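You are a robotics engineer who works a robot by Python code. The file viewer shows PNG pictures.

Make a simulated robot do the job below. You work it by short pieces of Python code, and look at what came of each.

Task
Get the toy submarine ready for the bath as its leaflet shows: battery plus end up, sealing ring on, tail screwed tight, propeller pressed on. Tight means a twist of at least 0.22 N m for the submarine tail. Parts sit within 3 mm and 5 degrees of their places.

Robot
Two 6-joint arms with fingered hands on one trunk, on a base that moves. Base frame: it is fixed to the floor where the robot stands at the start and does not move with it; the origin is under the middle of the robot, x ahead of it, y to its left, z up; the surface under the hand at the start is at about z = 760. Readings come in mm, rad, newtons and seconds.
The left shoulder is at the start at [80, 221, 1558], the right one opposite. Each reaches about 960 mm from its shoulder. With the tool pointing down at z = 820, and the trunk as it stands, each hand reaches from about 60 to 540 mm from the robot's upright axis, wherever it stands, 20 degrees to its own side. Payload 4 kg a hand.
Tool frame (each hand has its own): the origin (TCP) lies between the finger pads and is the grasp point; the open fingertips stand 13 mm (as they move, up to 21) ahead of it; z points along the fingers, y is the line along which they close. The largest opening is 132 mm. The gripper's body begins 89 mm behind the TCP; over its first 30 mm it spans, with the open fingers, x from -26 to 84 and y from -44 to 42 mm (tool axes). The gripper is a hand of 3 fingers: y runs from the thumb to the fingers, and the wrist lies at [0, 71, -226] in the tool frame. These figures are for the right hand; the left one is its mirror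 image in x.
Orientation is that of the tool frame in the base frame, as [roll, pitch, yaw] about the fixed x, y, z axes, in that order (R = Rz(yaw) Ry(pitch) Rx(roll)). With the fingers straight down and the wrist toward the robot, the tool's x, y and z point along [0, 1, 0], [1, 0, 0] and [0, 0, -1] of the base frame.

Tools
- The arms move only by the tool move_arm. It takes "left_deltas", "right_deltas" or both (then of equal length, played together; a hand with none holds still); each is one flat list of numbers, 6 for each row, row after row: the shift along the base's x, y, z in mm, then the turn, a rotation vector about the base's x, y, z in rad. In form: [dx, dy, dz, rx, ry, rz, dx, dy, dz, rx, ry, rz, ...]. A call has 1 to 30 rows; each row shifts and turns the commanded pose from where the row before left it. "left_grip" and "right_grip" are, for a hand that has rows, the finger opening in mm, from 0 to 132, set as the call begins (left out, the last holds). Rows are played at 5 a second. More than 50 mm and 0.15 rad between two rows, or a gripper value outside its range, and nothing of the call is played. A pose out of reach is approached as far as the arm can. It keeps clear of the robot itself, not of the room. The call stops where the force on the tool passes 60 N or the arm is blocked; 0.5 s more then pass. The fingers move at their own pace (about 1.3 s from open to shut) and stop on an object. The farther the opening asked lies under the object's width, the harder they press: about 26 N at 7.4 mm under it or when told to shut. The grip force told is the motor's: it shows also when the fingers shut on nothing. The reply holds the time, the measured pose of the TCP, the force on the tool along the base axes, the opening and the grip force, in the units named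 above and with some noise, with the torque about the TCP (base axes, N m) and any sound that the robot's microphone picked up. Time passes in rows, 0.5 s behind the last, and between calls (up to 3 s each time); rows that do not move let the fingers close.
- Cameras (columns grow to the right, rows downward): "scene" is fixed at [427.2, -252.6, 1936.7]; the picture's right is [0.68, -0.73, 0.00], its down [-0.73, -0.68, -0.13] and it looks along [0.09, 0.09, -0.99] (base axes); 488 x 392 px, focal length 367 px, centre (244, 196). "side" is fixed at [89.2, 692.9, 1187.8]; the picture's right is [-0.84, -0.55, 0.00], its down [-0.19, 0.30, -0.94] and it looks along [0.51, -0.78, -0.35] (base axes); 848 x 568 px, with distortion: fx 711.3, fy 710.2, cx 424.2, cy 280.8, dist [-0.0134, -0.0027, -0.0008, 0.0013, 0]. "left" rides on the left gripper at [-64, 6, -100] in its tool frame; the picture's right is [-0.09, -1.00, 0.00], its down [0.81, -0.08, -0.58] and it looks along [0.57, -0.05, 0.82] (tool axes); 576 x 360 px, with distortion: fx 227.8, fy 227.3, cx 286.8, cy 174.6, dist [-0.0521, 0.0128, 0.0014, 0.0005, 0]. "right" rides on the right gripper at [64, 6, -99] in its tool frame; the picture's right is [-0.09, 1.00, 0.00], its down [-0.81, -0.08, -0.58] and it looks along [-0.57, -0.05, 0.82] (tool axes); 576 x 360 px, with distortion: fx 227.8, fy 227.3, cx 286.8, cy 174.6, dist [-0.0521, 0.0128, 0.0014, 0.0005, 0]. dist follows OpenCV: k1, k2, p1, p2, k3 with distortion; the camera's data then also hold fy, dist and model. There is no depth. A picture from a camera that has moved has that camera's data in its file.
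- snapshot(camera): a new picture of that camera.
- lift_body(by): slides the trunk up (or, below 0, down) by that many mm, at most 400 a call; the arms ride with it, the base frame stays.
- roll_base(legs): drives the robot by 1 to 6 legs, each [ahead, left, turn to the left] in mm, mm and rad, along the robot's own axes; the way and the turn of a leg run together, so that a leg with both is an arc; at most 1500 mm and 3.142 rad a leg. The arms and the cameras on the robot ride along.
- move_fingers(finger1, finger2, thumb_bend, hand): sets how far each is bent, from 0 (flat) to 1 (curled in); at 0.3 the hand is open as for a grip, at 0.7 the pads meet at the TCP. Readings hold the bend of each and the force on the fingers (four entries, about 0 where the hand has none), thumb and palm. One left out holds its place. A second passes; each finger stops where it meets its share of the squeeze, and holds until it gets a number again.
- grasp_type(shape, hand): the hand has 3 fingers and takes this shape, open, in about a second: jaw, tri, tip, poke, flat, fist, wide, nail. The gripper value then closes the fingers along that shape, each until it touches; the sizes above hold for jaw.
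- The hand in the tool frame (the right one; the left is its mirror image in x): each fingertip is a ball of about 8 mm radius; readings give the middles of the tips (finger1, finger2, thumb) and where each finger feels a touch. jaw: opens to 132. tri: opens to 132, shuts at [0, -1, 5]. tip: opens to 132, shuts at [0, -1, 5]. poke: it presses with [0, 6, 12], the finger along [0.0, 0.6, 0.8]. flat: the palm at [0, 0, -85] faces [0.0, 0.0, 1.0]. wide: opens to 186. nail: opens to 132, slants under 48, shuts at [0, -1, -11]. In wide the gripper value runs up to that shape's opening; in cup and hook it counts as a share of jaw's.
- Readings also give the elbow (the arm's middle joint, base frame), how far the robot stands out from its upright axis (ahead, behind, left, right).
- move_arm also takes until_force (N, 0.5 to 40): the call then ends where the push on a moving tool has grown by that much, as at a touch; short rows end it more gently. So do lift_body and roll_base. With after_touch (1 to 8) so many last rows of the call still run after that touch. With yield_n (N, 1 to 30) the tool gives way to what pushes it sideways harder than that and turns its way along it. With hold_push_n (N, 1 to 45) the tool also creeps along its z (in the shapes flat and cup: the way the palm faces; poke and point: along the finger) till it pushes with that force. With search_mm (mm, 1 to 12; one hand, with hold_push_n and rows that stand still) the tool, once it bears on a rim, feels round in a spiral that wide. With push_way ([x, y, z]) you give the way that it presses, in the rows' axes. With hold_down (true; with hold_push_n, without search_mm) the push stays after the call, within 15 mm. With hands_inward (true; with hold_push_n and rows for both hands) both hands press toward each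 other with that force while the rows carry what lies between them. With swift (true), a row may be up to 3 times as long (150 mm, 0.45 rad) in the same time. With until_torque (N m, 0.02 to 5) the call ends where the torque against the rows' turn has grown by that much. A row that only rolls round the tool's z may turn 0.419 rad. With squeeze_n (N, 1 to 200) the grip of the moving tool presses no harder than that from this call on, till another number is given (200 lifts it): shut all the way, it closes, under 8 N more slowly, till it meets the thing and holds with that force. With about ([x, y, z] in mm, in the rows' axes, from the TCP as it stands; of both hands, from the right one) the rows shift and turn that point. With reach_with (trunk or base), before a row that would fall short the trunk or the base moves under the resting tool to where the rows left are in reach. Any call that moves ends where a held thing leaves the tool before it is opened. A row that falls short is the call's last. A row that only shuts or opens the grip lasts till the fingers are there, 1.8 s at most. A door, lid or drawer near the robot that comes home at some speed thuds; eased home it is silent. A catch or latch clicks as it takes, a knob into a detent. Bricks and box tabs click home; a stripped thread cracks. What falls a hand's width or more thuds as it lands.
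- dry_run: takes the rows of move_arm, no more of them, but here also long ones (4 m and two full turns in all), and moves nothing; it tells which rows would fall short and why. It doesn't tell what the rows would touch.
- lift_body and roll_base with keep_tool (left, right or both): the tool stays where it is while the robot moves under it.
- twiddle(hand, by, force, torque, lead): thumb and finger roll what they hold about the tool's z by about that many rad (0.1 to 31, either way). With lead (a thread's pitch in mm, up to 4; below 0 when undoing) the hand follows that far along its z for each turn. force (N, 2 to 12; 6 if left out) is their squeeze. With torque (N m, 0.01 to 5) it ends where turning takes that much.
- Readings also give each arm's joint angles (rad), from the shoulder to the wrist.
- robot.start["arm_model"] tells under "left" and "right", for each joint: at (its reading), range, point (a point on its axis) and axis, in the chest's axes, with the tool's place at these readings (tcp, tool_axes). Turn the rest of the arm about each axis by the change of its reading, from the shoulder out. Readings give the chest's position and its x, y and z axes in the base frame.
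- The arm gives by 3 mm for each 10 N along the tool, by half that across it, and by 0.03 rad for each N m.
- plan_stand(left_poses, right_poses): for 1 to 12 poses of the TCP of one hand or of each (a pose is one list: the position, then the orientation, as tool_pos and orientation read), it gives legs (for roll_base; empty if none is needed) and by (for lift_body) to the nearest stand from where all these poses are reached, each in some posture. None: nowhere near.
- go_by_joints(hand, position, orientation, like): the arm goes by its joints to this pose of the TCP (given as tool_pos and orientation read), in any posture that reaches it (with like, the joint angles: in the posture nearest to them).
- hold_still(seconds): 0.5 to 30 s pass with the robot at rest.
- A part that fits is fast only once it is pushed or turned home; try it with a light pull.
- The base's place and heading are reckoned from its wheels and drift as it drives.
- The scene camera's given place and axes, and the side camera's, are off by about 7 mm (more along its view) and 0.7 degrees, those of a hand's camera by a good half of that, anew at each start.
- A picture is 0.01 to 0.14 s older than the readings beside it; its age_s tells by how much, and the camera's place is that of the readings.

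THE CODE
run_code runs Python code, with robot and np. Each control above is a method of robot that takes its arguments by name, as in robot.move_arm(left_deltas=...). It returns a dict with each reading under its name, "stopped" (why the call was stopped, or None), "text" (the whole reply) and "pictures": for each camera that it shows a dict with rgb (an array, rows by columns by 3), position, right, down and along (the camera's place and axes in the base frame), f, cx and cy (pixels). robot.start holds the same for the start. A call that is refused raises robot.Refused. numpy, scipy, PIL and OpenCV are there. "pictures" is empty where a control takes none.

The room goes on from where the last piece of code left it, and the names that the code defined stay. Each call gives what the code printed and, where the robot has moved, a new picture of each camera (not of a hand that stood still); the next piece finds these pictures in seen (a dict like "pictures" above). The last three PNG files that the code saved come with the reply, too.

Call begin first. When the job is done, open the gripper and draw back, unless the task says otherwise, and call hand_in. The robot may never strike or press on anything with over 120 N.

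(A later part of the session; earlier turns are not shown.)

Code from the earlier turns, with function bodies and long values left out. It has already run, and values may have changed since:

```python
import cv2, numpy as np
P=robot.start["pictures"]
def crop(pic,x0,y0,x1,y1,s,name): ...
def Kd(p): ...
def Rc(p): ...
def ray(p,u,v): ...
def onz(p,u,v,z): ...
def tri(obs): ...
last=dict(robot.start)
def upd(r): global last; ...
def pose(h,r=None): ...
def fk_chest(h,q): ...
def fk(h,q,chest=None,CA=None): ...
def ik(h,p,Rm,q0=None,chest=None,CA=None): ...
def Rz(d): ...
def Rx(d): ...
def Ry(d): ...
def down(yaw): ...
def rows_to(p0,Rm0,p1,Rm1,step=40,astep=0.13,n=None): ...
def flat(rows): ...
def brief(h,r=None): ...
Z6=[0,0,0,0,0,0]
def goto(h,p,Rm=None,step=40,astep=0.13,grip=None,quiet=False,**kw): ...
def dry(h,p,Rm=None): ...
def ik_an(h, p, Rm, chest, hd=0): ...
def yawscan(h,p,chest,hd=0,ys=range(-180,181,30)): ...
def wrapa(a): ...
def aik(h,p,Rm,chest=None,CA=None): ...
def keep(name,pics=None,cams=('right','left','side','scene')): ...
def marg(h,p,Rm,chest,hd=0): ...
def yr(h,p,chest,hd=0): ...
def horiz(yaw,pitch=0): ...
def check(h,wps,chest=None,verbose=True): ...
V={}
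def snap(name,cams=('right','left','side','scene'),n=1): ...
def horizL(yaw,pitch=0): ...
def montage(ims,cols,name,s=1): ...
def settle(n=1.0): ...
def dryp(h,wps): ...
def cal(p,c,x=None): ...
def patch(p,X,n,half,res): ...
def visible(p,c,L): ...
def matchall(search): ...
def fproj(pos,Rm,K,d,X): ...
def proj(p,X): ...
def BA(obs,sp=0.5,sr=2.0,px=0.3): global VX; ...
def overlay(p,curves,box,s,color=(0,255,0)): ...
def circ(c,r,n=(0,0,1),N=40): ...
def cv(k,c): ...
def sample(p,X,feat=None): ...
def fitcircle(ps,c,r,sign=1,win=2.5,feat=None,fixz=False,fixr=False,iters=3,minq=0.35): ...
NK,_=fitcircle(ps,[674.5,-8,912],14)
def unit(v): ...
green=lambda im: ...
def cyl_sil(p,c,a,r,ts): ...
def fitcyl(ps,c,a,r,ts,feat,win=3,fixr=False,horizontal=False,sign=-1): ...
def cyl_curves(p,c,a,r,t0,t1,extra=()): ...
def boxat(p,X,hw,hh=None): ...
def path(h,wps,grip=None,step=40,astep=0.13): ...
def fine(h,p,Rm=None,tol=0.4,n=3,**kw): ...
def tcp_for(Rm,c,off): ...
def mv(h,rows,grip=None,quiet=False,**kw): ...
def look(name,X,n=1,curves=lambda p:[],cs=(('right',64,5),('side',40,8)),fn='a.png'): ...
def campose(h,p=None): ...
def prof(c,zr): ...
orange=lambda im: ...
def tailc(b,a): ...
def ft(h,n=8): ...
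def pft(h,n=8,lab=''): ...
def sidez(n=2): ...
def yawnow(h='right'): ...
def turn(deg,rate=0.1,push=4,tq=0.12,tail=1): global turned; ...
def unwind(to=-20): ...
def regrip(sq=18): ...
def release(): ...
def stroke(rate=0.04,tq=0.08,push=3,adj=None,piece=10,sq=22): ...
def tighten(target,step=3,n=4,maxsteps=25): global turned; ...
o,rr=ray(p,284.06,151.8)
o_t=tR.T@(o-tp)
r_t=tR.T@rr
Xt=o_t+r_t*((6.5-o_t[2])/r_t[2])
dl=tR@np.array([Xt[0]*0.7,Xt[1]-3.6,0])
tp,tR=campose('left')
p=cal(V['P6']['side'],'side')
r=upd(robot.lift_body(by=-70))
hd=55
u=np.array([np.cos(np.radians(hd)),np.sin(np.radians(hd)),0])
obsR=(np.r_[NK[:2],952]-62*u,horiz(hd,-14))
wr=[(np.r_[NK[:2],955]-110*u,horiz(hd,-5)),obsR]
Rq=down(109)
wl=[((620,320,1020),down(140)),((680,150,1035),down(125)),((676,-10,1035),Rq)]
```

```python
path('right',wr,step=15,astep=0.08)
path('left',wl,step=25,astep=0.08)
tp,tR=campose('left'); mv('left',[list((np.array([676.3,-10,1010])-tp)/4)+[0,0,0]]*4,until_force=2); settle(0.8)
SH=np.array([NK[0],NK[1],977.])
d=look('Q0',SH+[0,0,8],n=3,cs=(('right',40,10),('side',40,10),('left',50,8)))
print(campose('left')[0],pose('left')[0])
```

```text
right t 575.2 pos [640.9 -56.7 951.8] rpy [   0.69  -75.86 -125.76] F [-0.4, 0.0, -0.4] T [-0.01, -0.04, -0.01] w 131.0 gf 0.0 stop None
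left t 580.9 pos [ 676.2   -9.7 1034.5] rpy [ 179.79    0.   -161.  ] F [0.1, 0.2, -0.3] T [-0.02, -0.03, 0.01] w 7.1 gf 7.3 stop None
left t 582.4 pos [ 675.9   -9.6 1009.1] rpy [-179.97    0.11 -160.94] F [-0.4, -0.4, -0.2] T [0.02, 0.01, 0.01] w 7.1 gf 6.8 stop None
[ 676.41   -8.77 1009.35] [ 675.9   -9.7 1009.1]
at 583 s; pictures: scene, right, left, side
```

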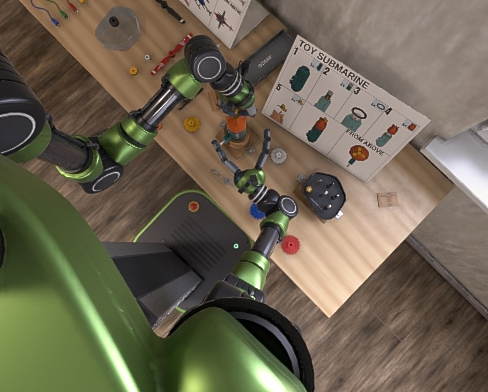

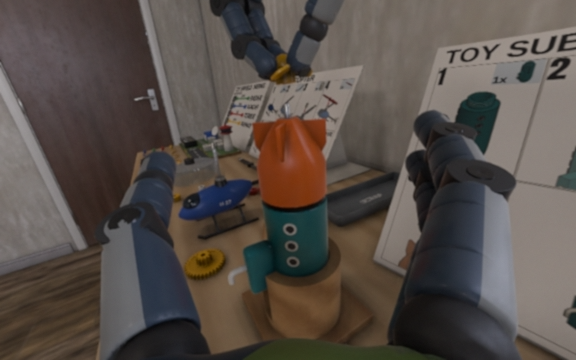

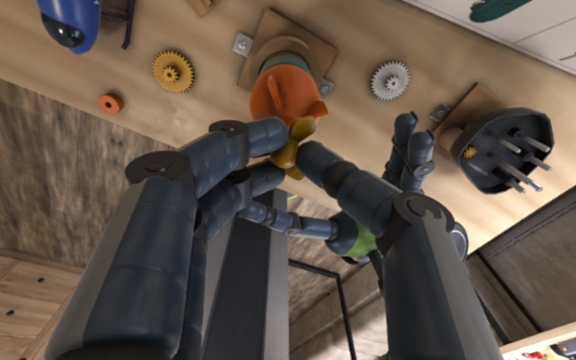

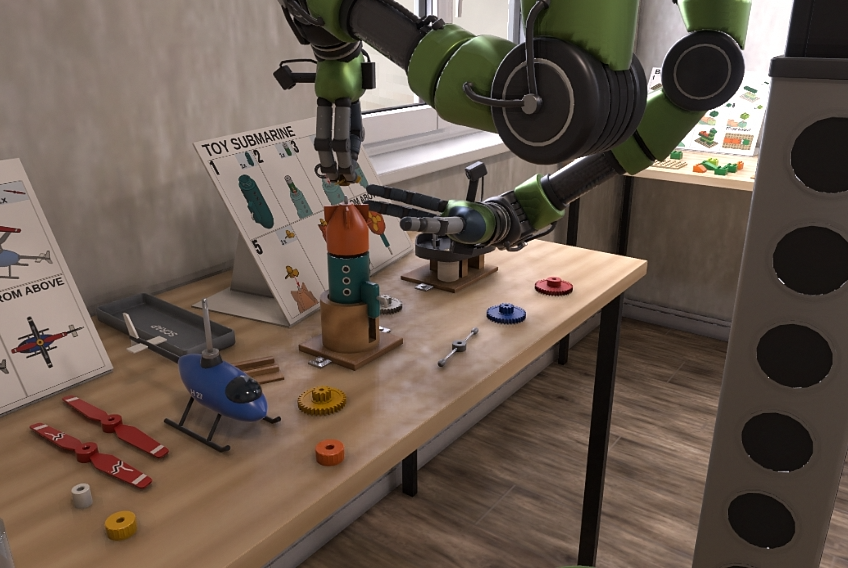

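View /workdir/runs/start0/a.png

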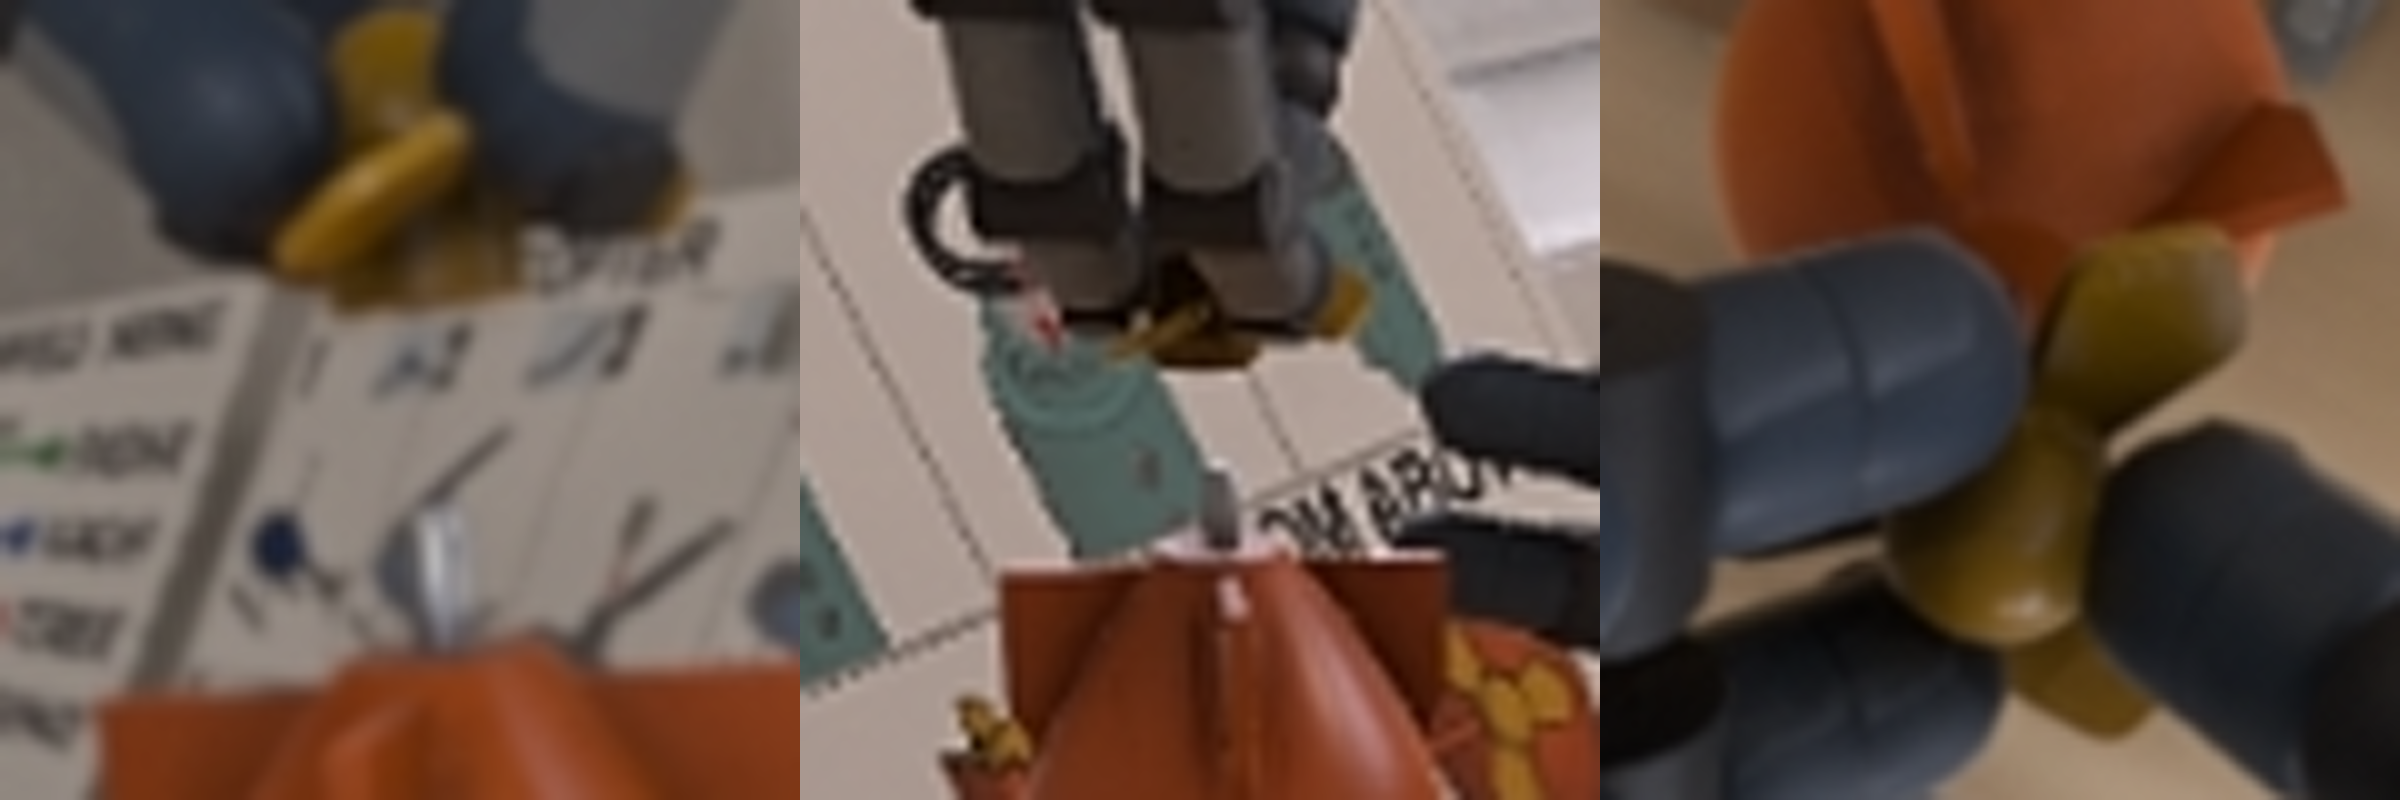

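```python
def px(p,X,hw,s,u,v):
    b=boxat(p,X,hw); return (p,b[0]+(u+.5)/s-.5,b[1]+(v+.5)/s-.5)
d=V['Q0']; pr,ps_,pl=cal(d['right'],'right'),cal(d['side'],'side'),cal(d['left'],'left'); Xc=SH+[0,0,8]
hb=tri([px(pr,Xc,40,10,427,303),px(ps_,Xc,40,10,406,353)])
st=tri([px(pr,Xc,40,10,437,512),px(ps_,Xc,40,10,418,468)])
sb=tri([px(pr,Xc,40,10,447,648),px(ps_,Xc,40,10,421,545)])
dc=tri([px(pr,Xc,40,10,399,118),(pl,284.06,152.6)])
print('hub bottom',hb,'\nshaft top',st,'\nshaft base',sb,'\ndome centre',dc)
tp,tR=campose('left',d['left']); print(tR.T@(hb[0]-tp),tR.T@(dc[0]-tp))
def propc(c,a): return [circ(c+a*z,r,a,24) for z,r in((0,7.3),(12,7.3),(17,5.7),(20,2.5))]
a=unit(dc[0]-hb[0]); print(a)
ims=[overlay(p,propc(hb[0],a)+[circ(st[0],2,N=12),circ(sb[0],7.5,N=24)],boxat(p,Xc,hw),s) for p,hw,s in((pr,36,9),(ps_,27,12),(pl,40,8))]
montage(ims,3,'c.png')
```

```text
hub bottom (array([677.05,  -9.02, 991.93]), [0.4, 0.4]) 
shaft top (array([676.15,  -9.33, 977.03]), [0.6, 0.6]) 
shaft base (array([676.1 ,  -9.18, 966.92]), [0.7, 0.7]) 
dome centre (array([ 677.33,   -6.59, 1005.12]), [0.3, 0.3])
[-0.52 -0.47 17.41] [-1.58  1.75  4.23]
[0.02 0.18 0.98]
at 583 s; pictures: c.png
```

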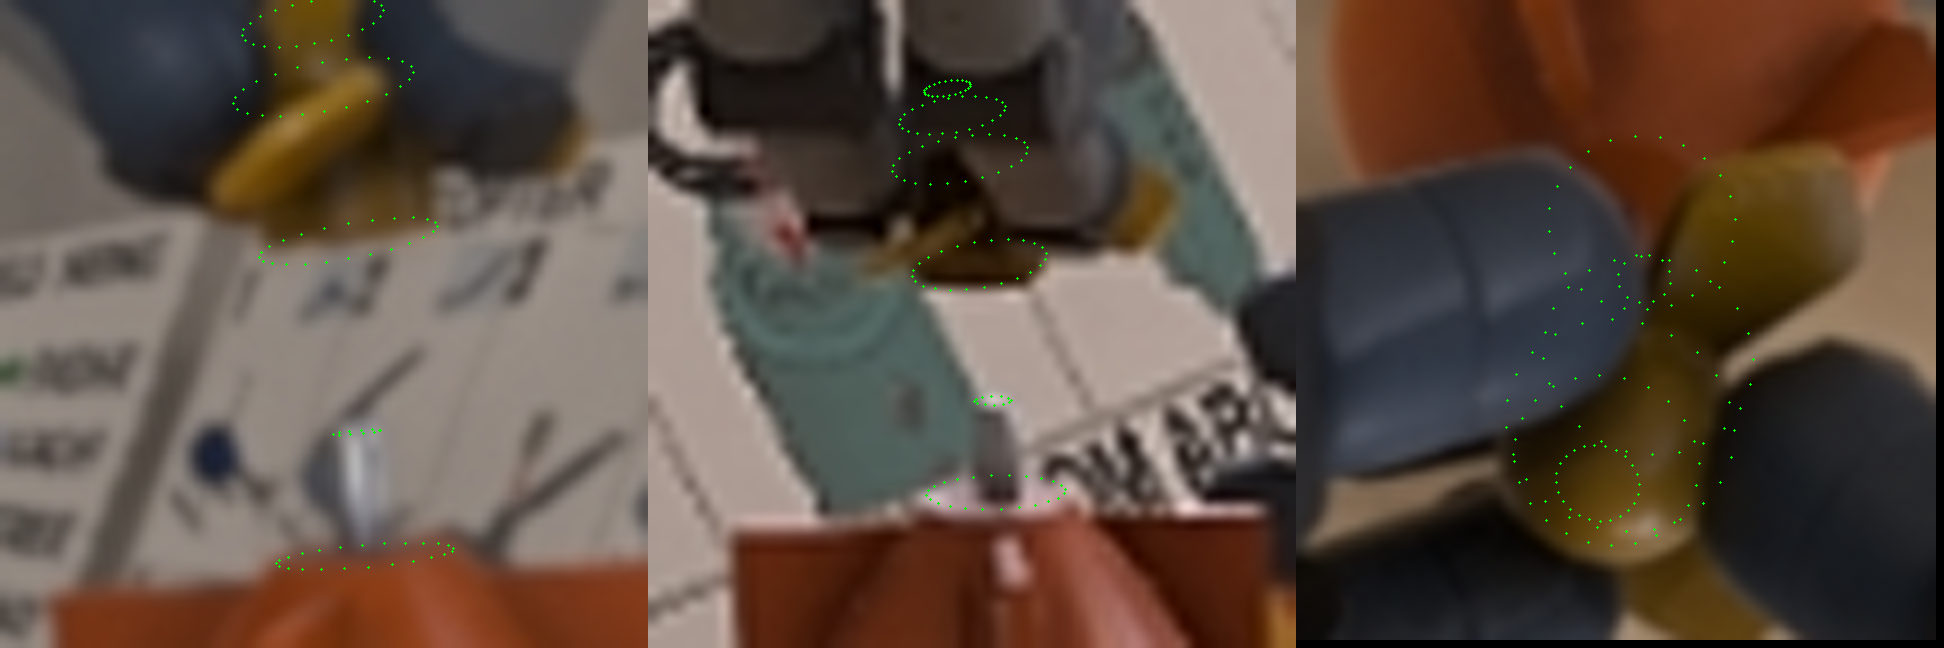

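```python
hbt=np.array([-0.3,0.3,17.4])
rv=np.radians(4.5)*np.array([np.cos(np.radians(9)),np.sin(np.radians(9)),0])
ab=[float(x) for x in pose('left')[1]@hbt]
mv('left',[[-0.3,-0.1,0]+list(rv/3)]*3,about=ab,quiet=True)
mv('left',[[0,0,-2.3,0,0,0]]*5,until_force=1.5); settle(0.8)
d=look('Q1',SH+[0,0,5],n=3,cs=(('right',28,14),('side',28,14)),fn='c.png')
```

```text
left t 585.6 pos [675.3 -13.  998.1] rpy [ 175.44    0.63 -160.89] F [-0.6, 0.9, -0.3] T [0.0, -0.01, 0.03] w 7.1 gf 6.7 stop None
at 586 s; pictures: scene, left, side, c.png
```

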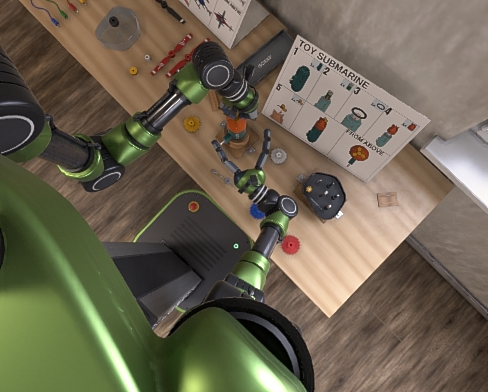

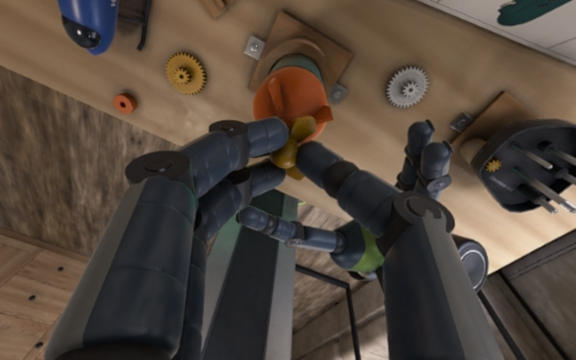

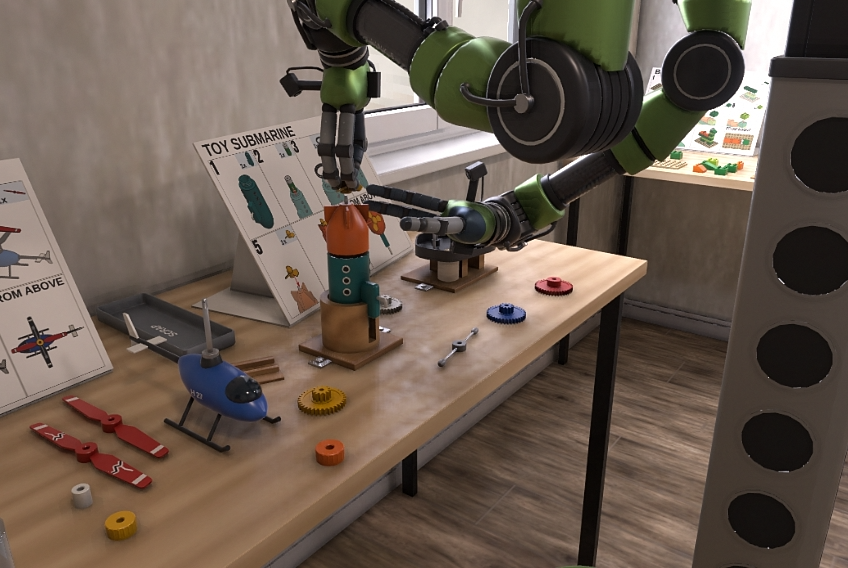

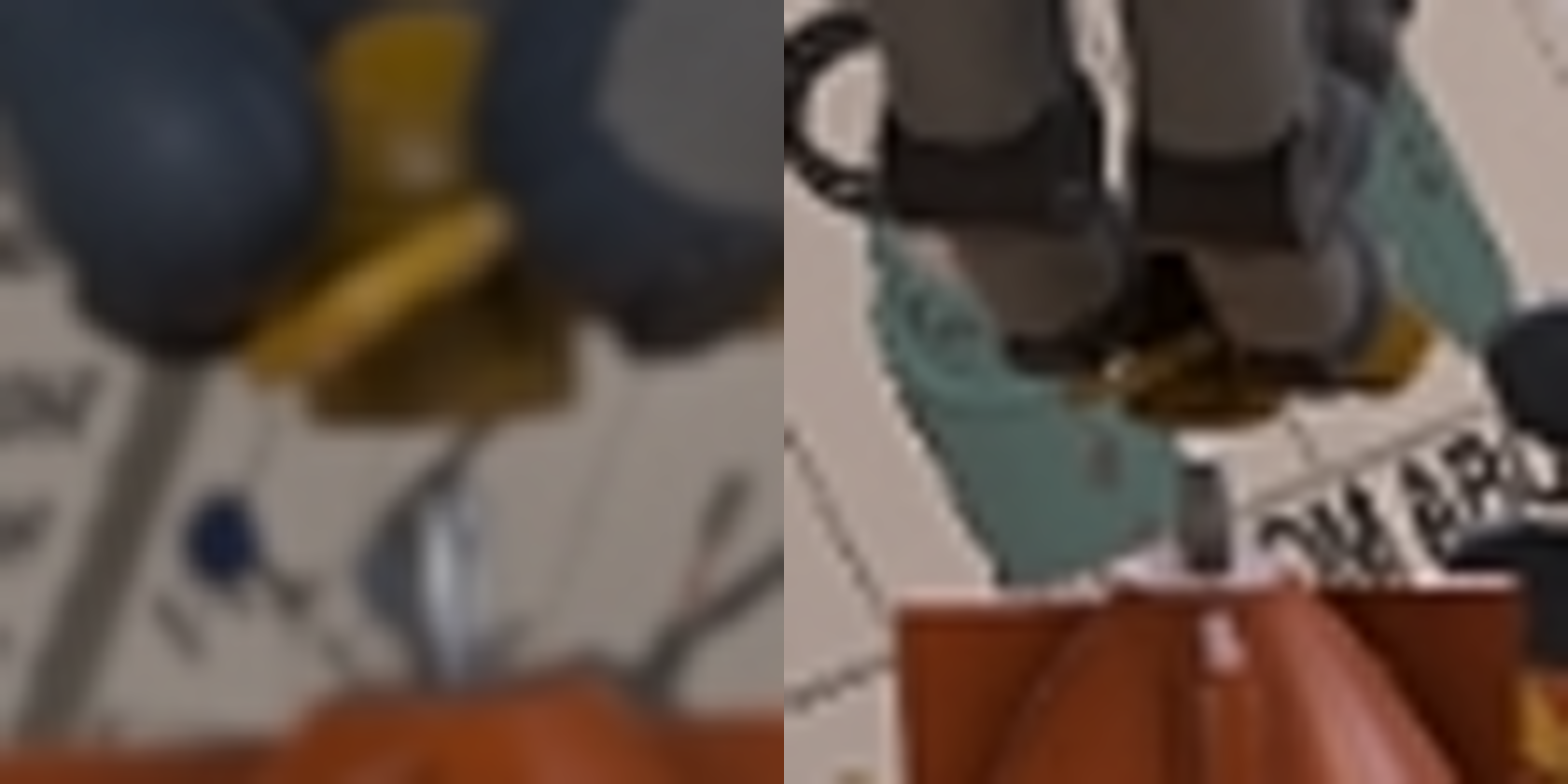

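```python
z0=campose('left')[0][2]
r=mv('left',[[0,0,-0.8,0,0,0]]*18,until_force=3); settle(0.8); print(z0,campose('left')[0],last['left_mean force'],last['left_finger forces'])
d=look('Q2',SH+[0,0,5],n=3,cs=(('right',28,14),('side',28,14)),fn='c.png')
```

```text
left t 590.3 pos [674.8 -11.6 984.7] rpy [ 175.61    0.74 -160.89] F [-0.5, -0.1, 1.8] T [-0.04, 0.0, 0.02] w 7.1 gf 7.2 stop None
997.8723696056195 [674.62 -11.67 984.03] [0.07, 0.46, 1.94] [4.4, 2.7, 0.0, 0.0, 5.6, 0.1]
at 591 s; pictures: scene, left, side, c.png
```

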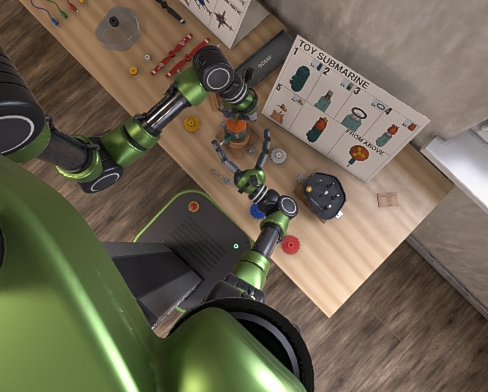

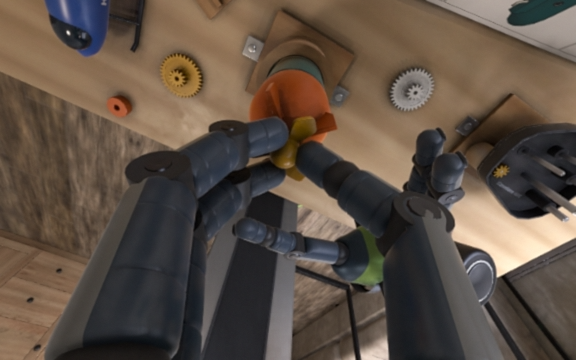

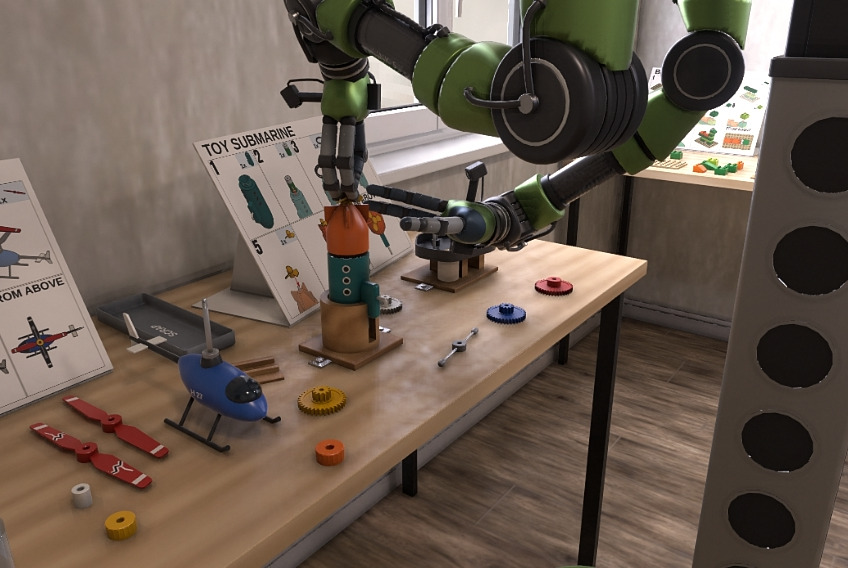

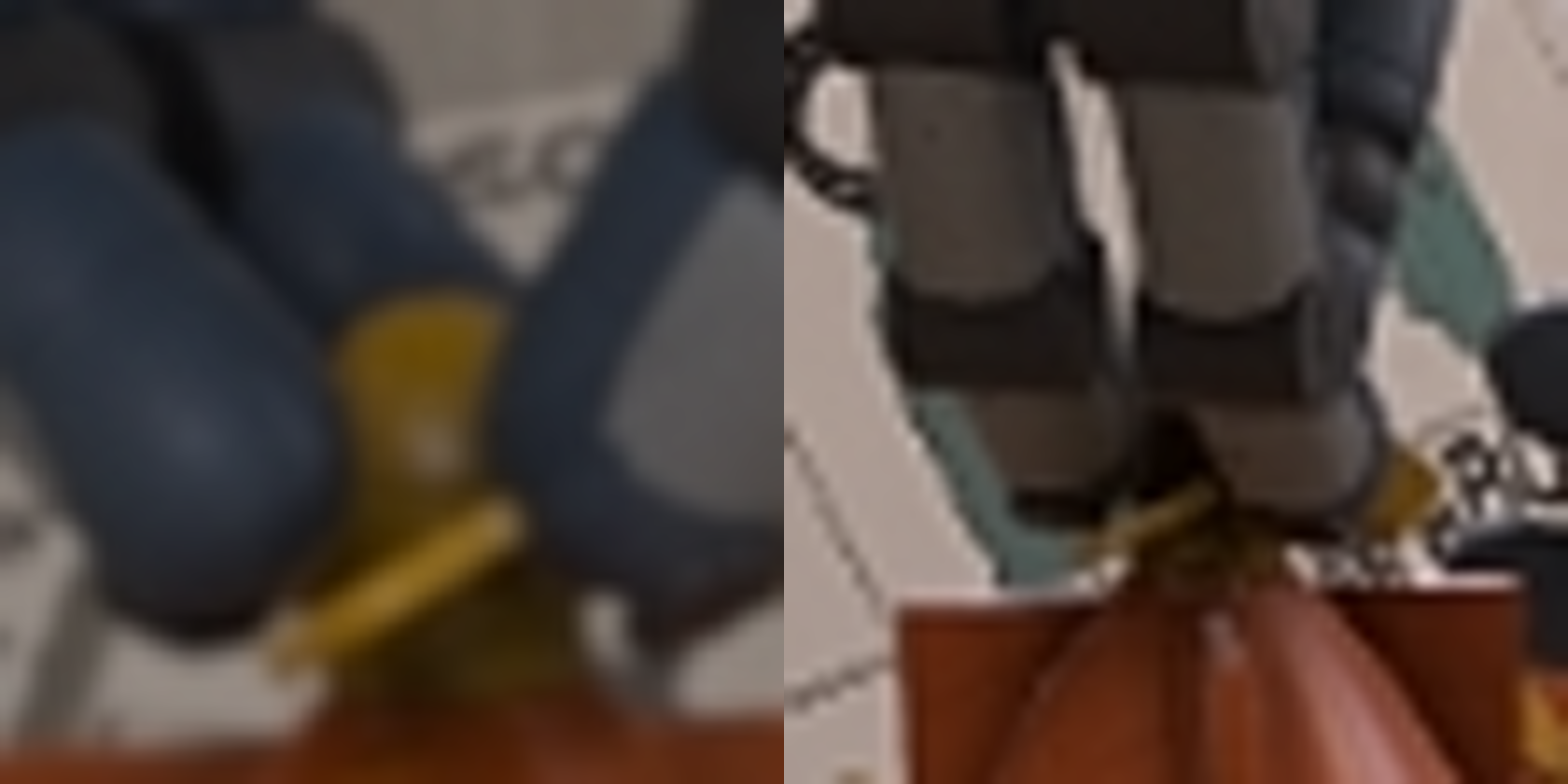

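```python
mv('left',[Z6]*3,grip=0,squeeze_n=12)
for i in range(8):
    r=mv('left',[[0,0,-0.3,0,0,0]]*2+[Z6]*3,quiet=True); F=r['left_mean force']
    print(i,r['left_tool_pos'],F,r['left_finger forces'],r['left_width'],r['left_fingertips'])
    if F[2]>11 or r['stopped']: break
d=look('Q3',SH+[0,0,5],n=3,cs=(('right',28,14),('side',28,14)),fn='c.png')
```

```text
left t 591.7 pos [674.5 -11.6 984.5] rpy [ 175.61    0.74 -160.89] F [-0.6, 0.3, 0.8] T [0.03, 0.01, -0.02] w 6.7 gf 12.4 stop None
0 [674.5, -11.6, 984.5] [-0.22, 0.72, 1.67] [6.2, 4.7, 0.1, 0.0, 9.5, 0.1] 6.6 [[-12.4, 10.5, 4.2], [12.0, 9.0, 3.9], [0.2, -9.2, 2.5]]
   >> ['heard: snap']
1 [674.4, -11.6, 984.6] [0.47, 0.55, 4.24] [6.8, 5.2, 0.0, 0.0, 10.2, 0.1] 6.7 [[-12.4, 10.5, 4.2], [12.0, 9.0, 3.9], [0.2, -9.2, 2.5]]
2 [674.5, -11.7, 984.4] [0.19, 0.51, 6.08] [7.2, 5.6, 0.0, 0.0, 10.5, 0.1] 6.8 [[-12.4, 10.5, 4.2], [12.0, 9.0, 3.9], [0.2, -9.2, 2.5]]
3 [674.5, -11.8, 984.3] [0.18, 0.58, 6.45] [7.4, 5.7, 0.0, 0.0, 10.5, 0.0] 6.8 [[-12.4, 10.5, 4.2], [12.0, 9.0, 3.9], [0.2, -9.2, 2.5]]
4 [675.1, -12.6, 983.2] [-0.06, 0.69, 8.33] [7.8, 6.1, 0.0, 0.0, 10.7, 0.0] 6.8 [[-12.4, 10.5, 4.2], [12.0, 9.0, 3.9], [0.2, -9.2, 2.5]]
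5 [675.1, -12.6, 983.2] [0.3, 0.76, 7.64] [7.8, 6.1, 0.0, 0.0, 10.9, 0.1] 6.8 [[-12.4, 10.5, 4.2], [12.0, 9.0, 3.9], [0.2, -9.2, 2.5]]
6 [675.1, -12.7, 983.1] [0.22, 1.02, 8.46] [7.9, 6.3, 0.0, 0.1, 10.8, 0.1] 6.9 [[-12.4, 10.5, 4.2], [12.0, 9.0, 3.9], [0.2, -9.2, 2.5]]
7 [675.2, -12.9, 982.9] [0.0, 1.15, 10.42] [8.4, 6.7, 0.0, 0.1, 11.2, 0.0] 6.9 [[-12.4, 10.5, 4.2], [12.0, 9.0, 3.9], [0.2, -9.2, 2.5]]
at 601 s; pictures: scene, side, c.png
```

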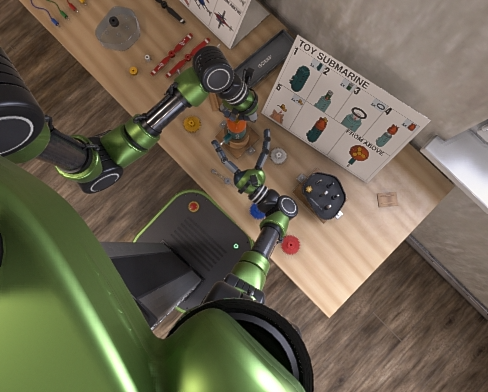

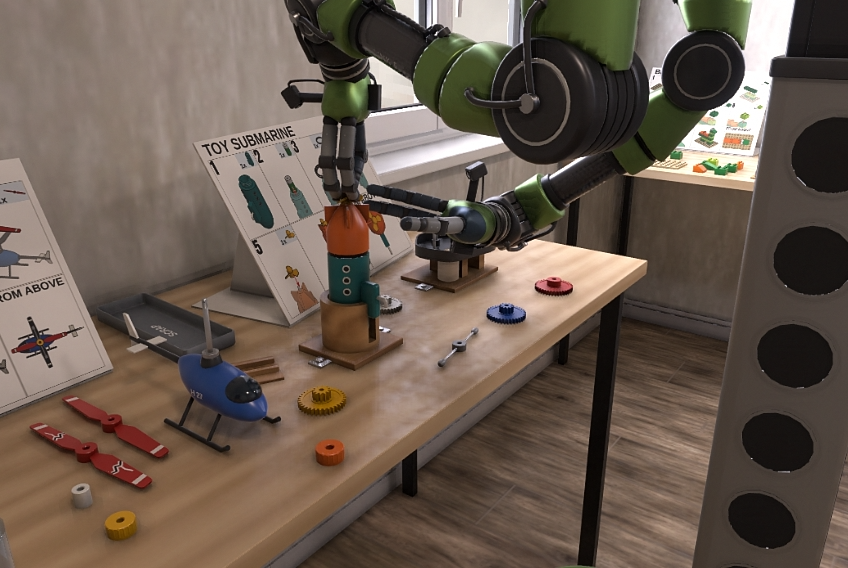

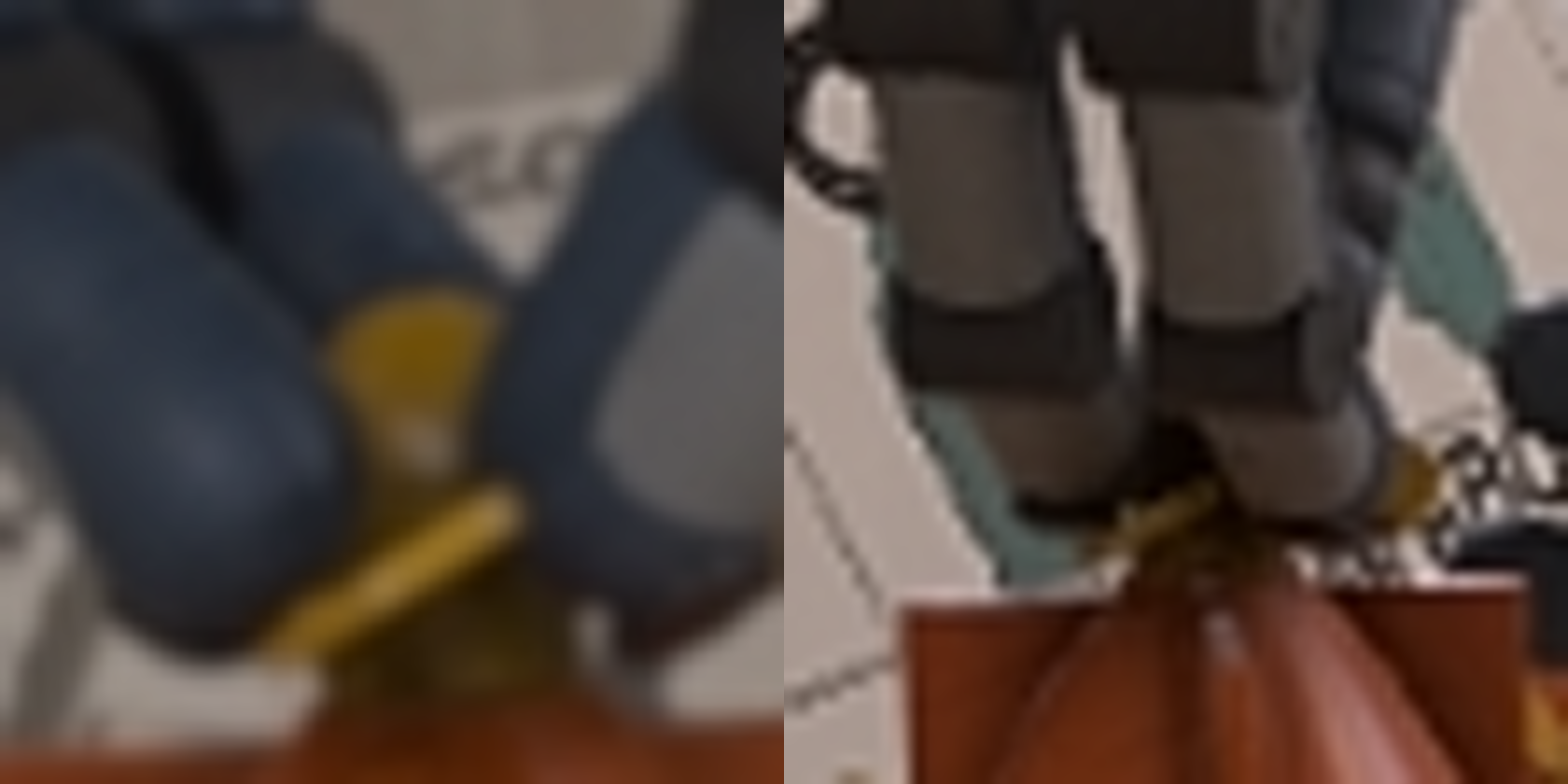

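```python
mv('left',[[0,0,0.5,0,0,0]]*5+[Z6]*3,quiet=True); print(last['left_mean force'])
for i in range(12):
    r=mv('left',[[0,0,0.3,0,0,0]]+[Z6]*5,quiet=True); F=r['left_mean force']
    print(i,r['left_tool_pos'],F)
    if F[2]<-1.0 or r['stopped']: break
F,T=pft('left',3)
d=look('Q4',SH+[0,0,5],n=3,cs=(('right',28,14),('side',28,14)),fn='c.png')
```

```text
[-0.18, 0.83, 6.87]
0 [675.1, -12.6, 983.3] [-0.09, -0.18, 6.37]
1 [675.4, -12.3, 983.6] [-0.22, 0.32, 4.32]
2 [675.3, -12.3, 983.6] [0.08, 0.04, 4.3]
3 [675.3, -12.3, 983.6] [-0.19, 0.27, 4.32]
4 [676.0, -12.7, 984.4] [-0.12, -0.15, 3.6]
5 [676.0, -12.7, 984.4] [0.1, 0.0, 3.31]
6 [676.0, -12.7, 984.4] [0.2, -0.09, 3.28]
7 [676.0, -12.7, 984.5] [-0.07, 0.18, 3.23]
8 [676.0, -12.7, 984.4] [0.01, 0.03, 3.11]
9 [675.6, -12.7, 984.5] [0.12, 0.17, 2.4]
10 [675.6, -12.7, 984.5] [0.04, 0.01, 2.2]
11 [675.6, -12.7, 984.5] [0.0, 0.29, 2.26]
 F [0.34 0.14 2.36] T(mNm) [ 3.33  3.33 -6.67] z 984.5
at 620 s; pictures: scene, side, c.png
```

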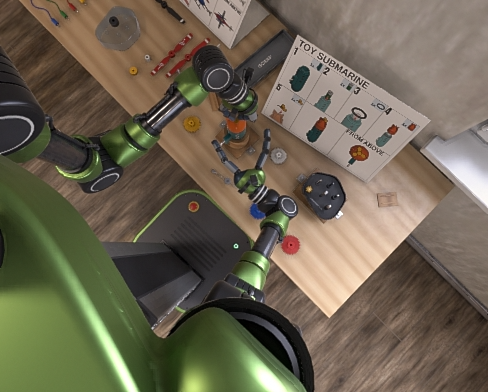

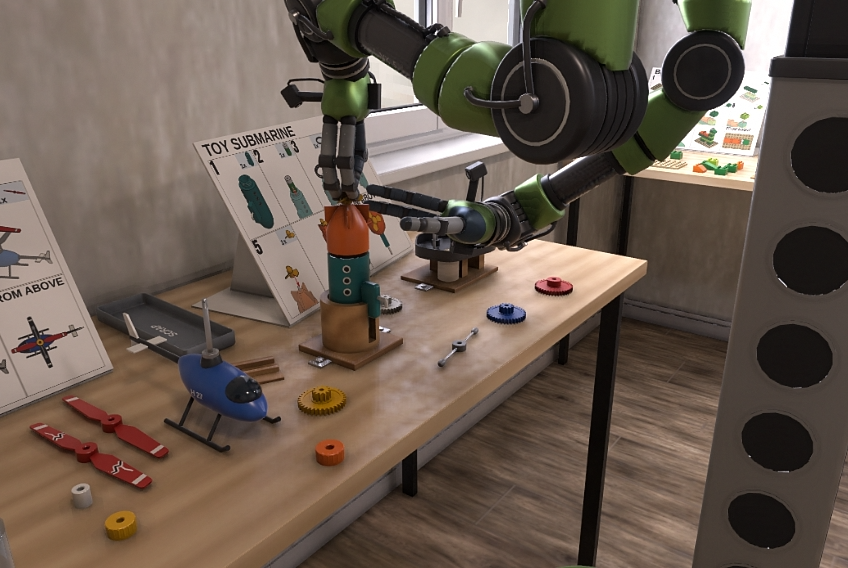

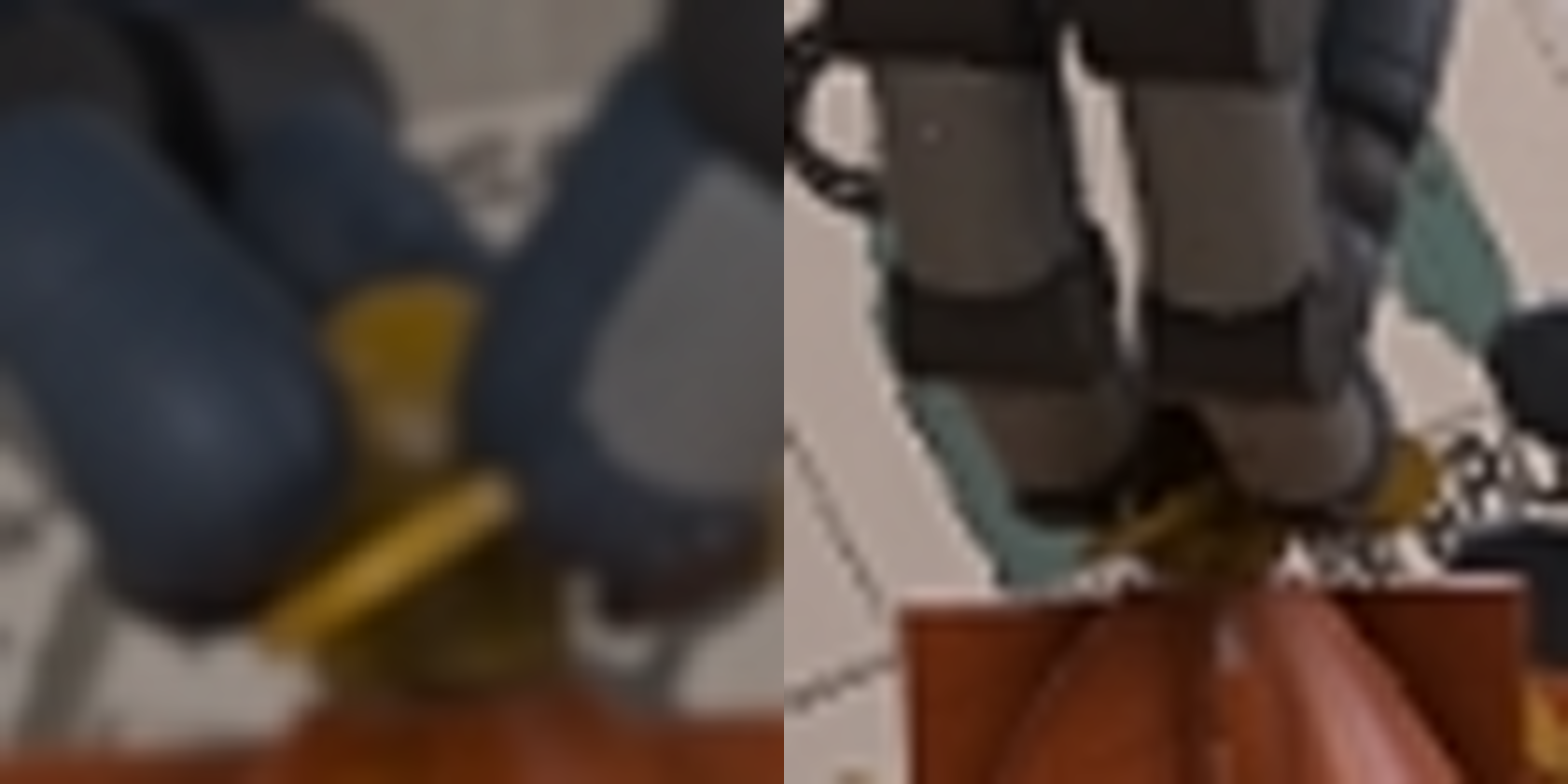

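```python
for i in range(10):
    r=mv('left',[[0,0,0.3,0,0,0]]*2+[Z6]*5,quiet=True); F=r['left_mean force']
    print(i,r['left_tool_pos'],F)
    if F[2]<-0.9 or r['stopped'] or r['left_tool_pos'][2]>987.5: break
F,T=pft('left',3)
def fixed(name,boxes=(('right',(262,72,318,128),14),('side',(318,166,374,222),14)),fn='c.png',n=3):
    d=snap(name,n=n); montage([overlay(d[c],[],b,s) for c,b,s in boxes],len(boxes),fn); return d
d=fixed('Q5')
```

```text
0 [674.4, -12.7, 983.9] [0.31, 0.16, -0.88]
1 [675.1, -12.0, 984.8] [-0.01, 0.37, -3.21]
 F [ 0.03  0.01 -3.04] T(mNm) [ 16.67 -16.67 -16.67] z 984.8
at 624 s; pictures: scene, side, c.png
```

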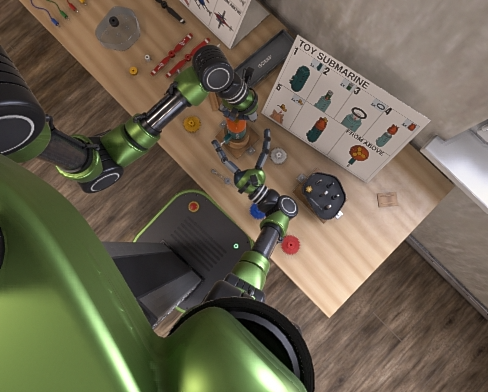

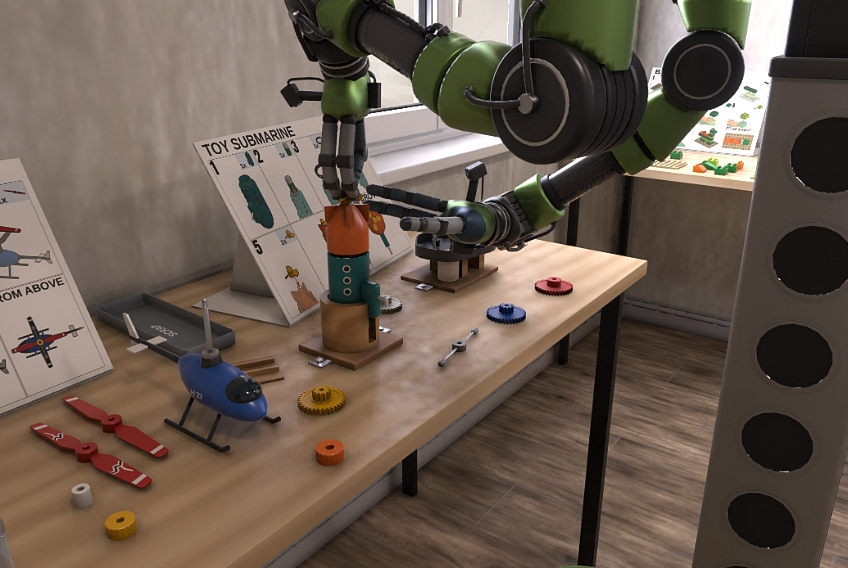

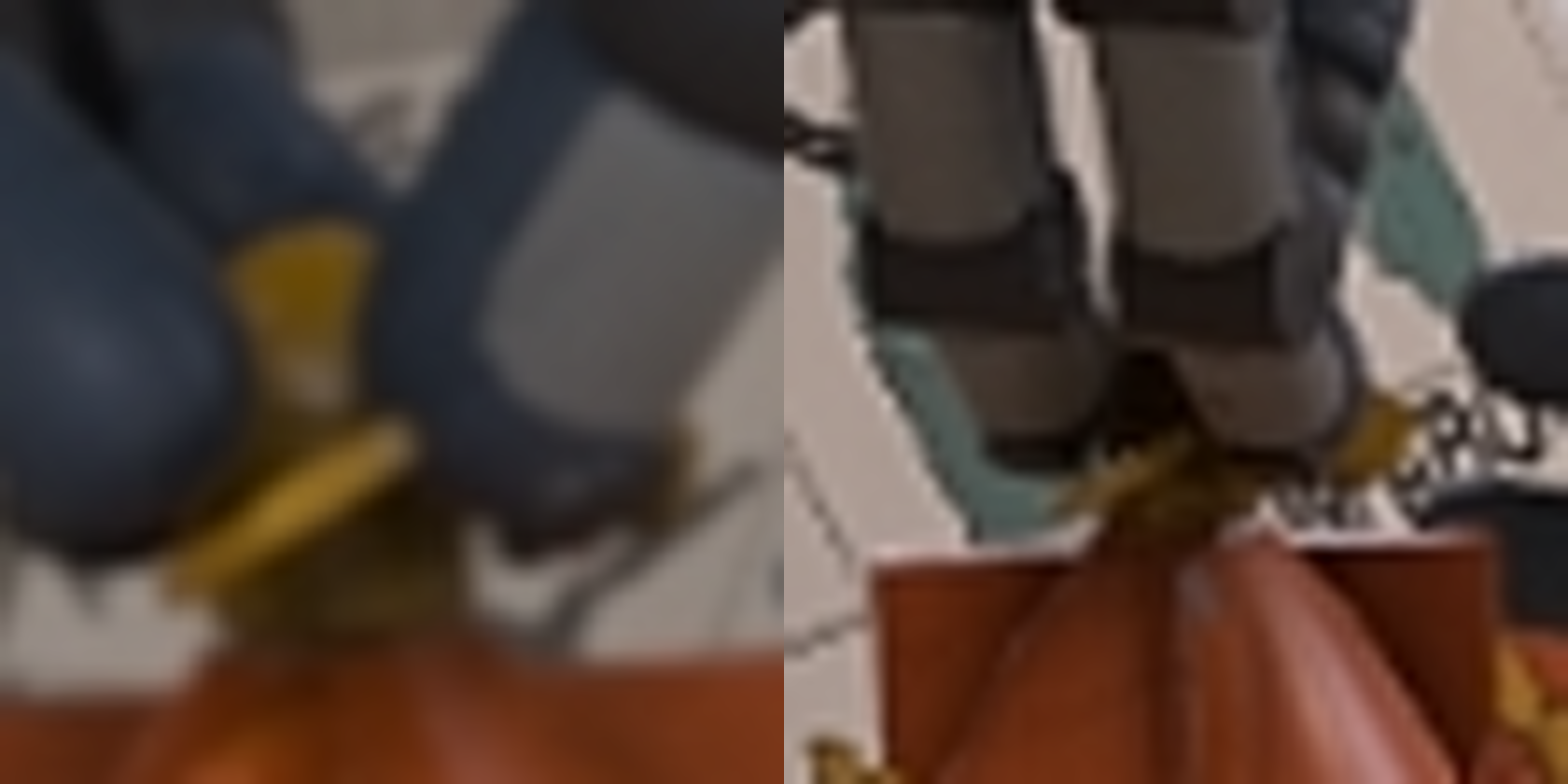

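```python
for i in range(4):
    r=mv('left',[[0,0,-0.3,0,0,0]]*2+[Z6]*4,quiet=True); F=r['left_mean force']; print(F)
    if F[2]>-0.3: break
mv('left',[Z6]*4,grip=11); print(last['left_finger forces'])
mv('left',[[0,0,2,0,0,0]]*4+[[0,0,8,0,0,0]]*4,until_force=3); print(last['left_finger forces'])
mv('left',[[0,0,10,0,0,0]]*2+[Z6]*3,grip=100); settle(0.6)
d=fixed('Q6',boxes=(('right',(250,80,330,160),9),('side',(310,170,390,250),9),('left',(240,55,340,155),7.2)))
```

```text
[0.01, 0.12, -1.94]
[0.19, -0.09, 0.28]
left t 628.1 pos [674.6 -11.6 984.3] rpy [ 175.55    0.86 -160.94] F [-0.3, 0.0, 1.7] T [0.03, -0.03, -0.01] w 11.3 gf 0.1 stop None
[0.6, 0.7, 0.1, 0.0, 0.1, 0.1]
left t 630.7 pos [ 673.7  -12.1 1025.2] rpy [ 175.67    0.86 -160.94] F [0.5, -0.2, -0.2] T [0.02, 0.04, -0.04] w 11.0 gf 0.1 stop None
[0.0, 0.1, 0.0, 0.0, 0.1, 0.0]
left t 631.8 pos [ 674.4  -11.1 1043.7] rpy [ 175.67    0.86 -160.94] F [0.5, 0.0, 0.0] T [0.01, -0.01, 0.0] w 100.6 gf 0.1 stop None
at 632 s; pictures: scene, left, side
```

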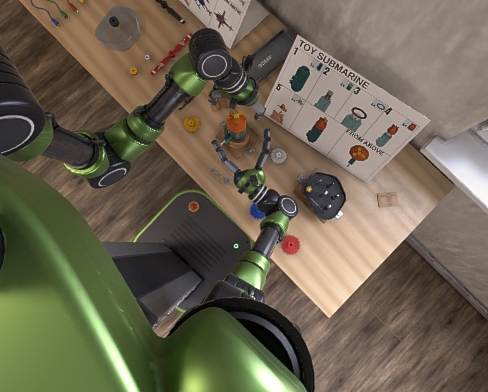

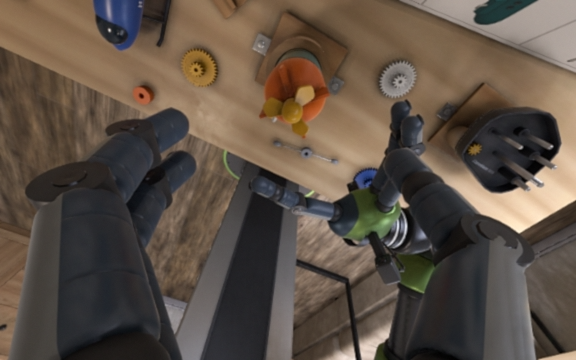

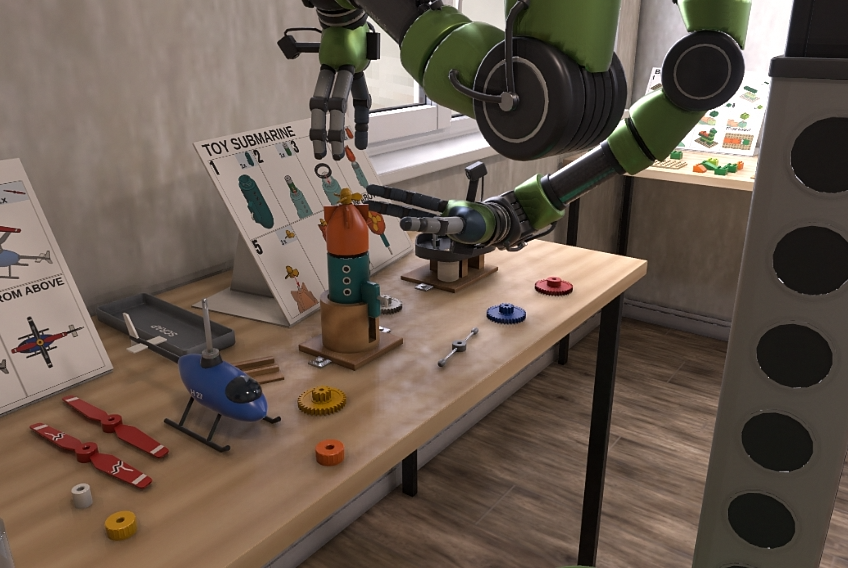

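```python
d=snap('F0',n=3)
montage([overlay(d['right'],[],(235,80,355,290),4),overlay(d['side'],[],(305,180,400,320),6),overlay(d['left'],[],(245,40,345,145),8)],3,'fin1.png')
wr=[(np.r_[NK[:2],960]-120*u,horiz(hd,-5)),((640,-170,1020),horiz(40,15)),((680,-300,1040),horiz(10,30))]
wl=[((680,120,1050),down(125)),((670,290,1040),down(155))]
check('right',wr); check('left',wl)
if dryp('right',wr) and dryp('left',wl):
    path('left',wl,grip=132,step=25); path('right',wr,grip=132,step=20)
    settle(1); d=snap('F1',n=2)
    a=P['side']['rgb']; b=d['side']['rgb']
    montage([a[150:568,0:660],b[150:568,0:660]],2,'fin2.png',1.3)
    montage([P['scene']['rgb'][0:330,60:460],d['scene']['rgb'][0:330,60:460]],2,'fin3.png',2.2)
```

```text
wp [ 606.54 -106.14  960.  ] margin 0.34 jump 0.11 q [-0.01 -0.3   1.38  1.59 -1.67 -0.55]
  wp [ 640. -170. 1020.] margin 0.35 jump 0.08 q [ 0.16 -0.49  1.94  1.37 -1.55  0.05]
  wp [ 680. -300. 1040.] margin 0.38 jump 0.05 q [ 0.39 -0.54  2.18  1.15 -1.38  0.52]
  wp [ 680.  120. 1050.] margin 0.24 jump 0.06 q [ 0.22 -0.08  2.2   0.65 -1.76  2.21]
  wp [ 670.  290. 1040.] margin 0.25 jump 0.04 q [ 0.65 -0.02  2.1   0.61 -1.69  2.25]
dry: right hand would fall short: row 3 (row 3: the arm would meet the robot's body; short by 115.0 mm and 0.489 rad; the last pose is in reach with the trunk moved by -600.0 mm; with reach_with the robot looks for a place from which the rows are in reach)
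at 632 s; pictures: scene, side
```

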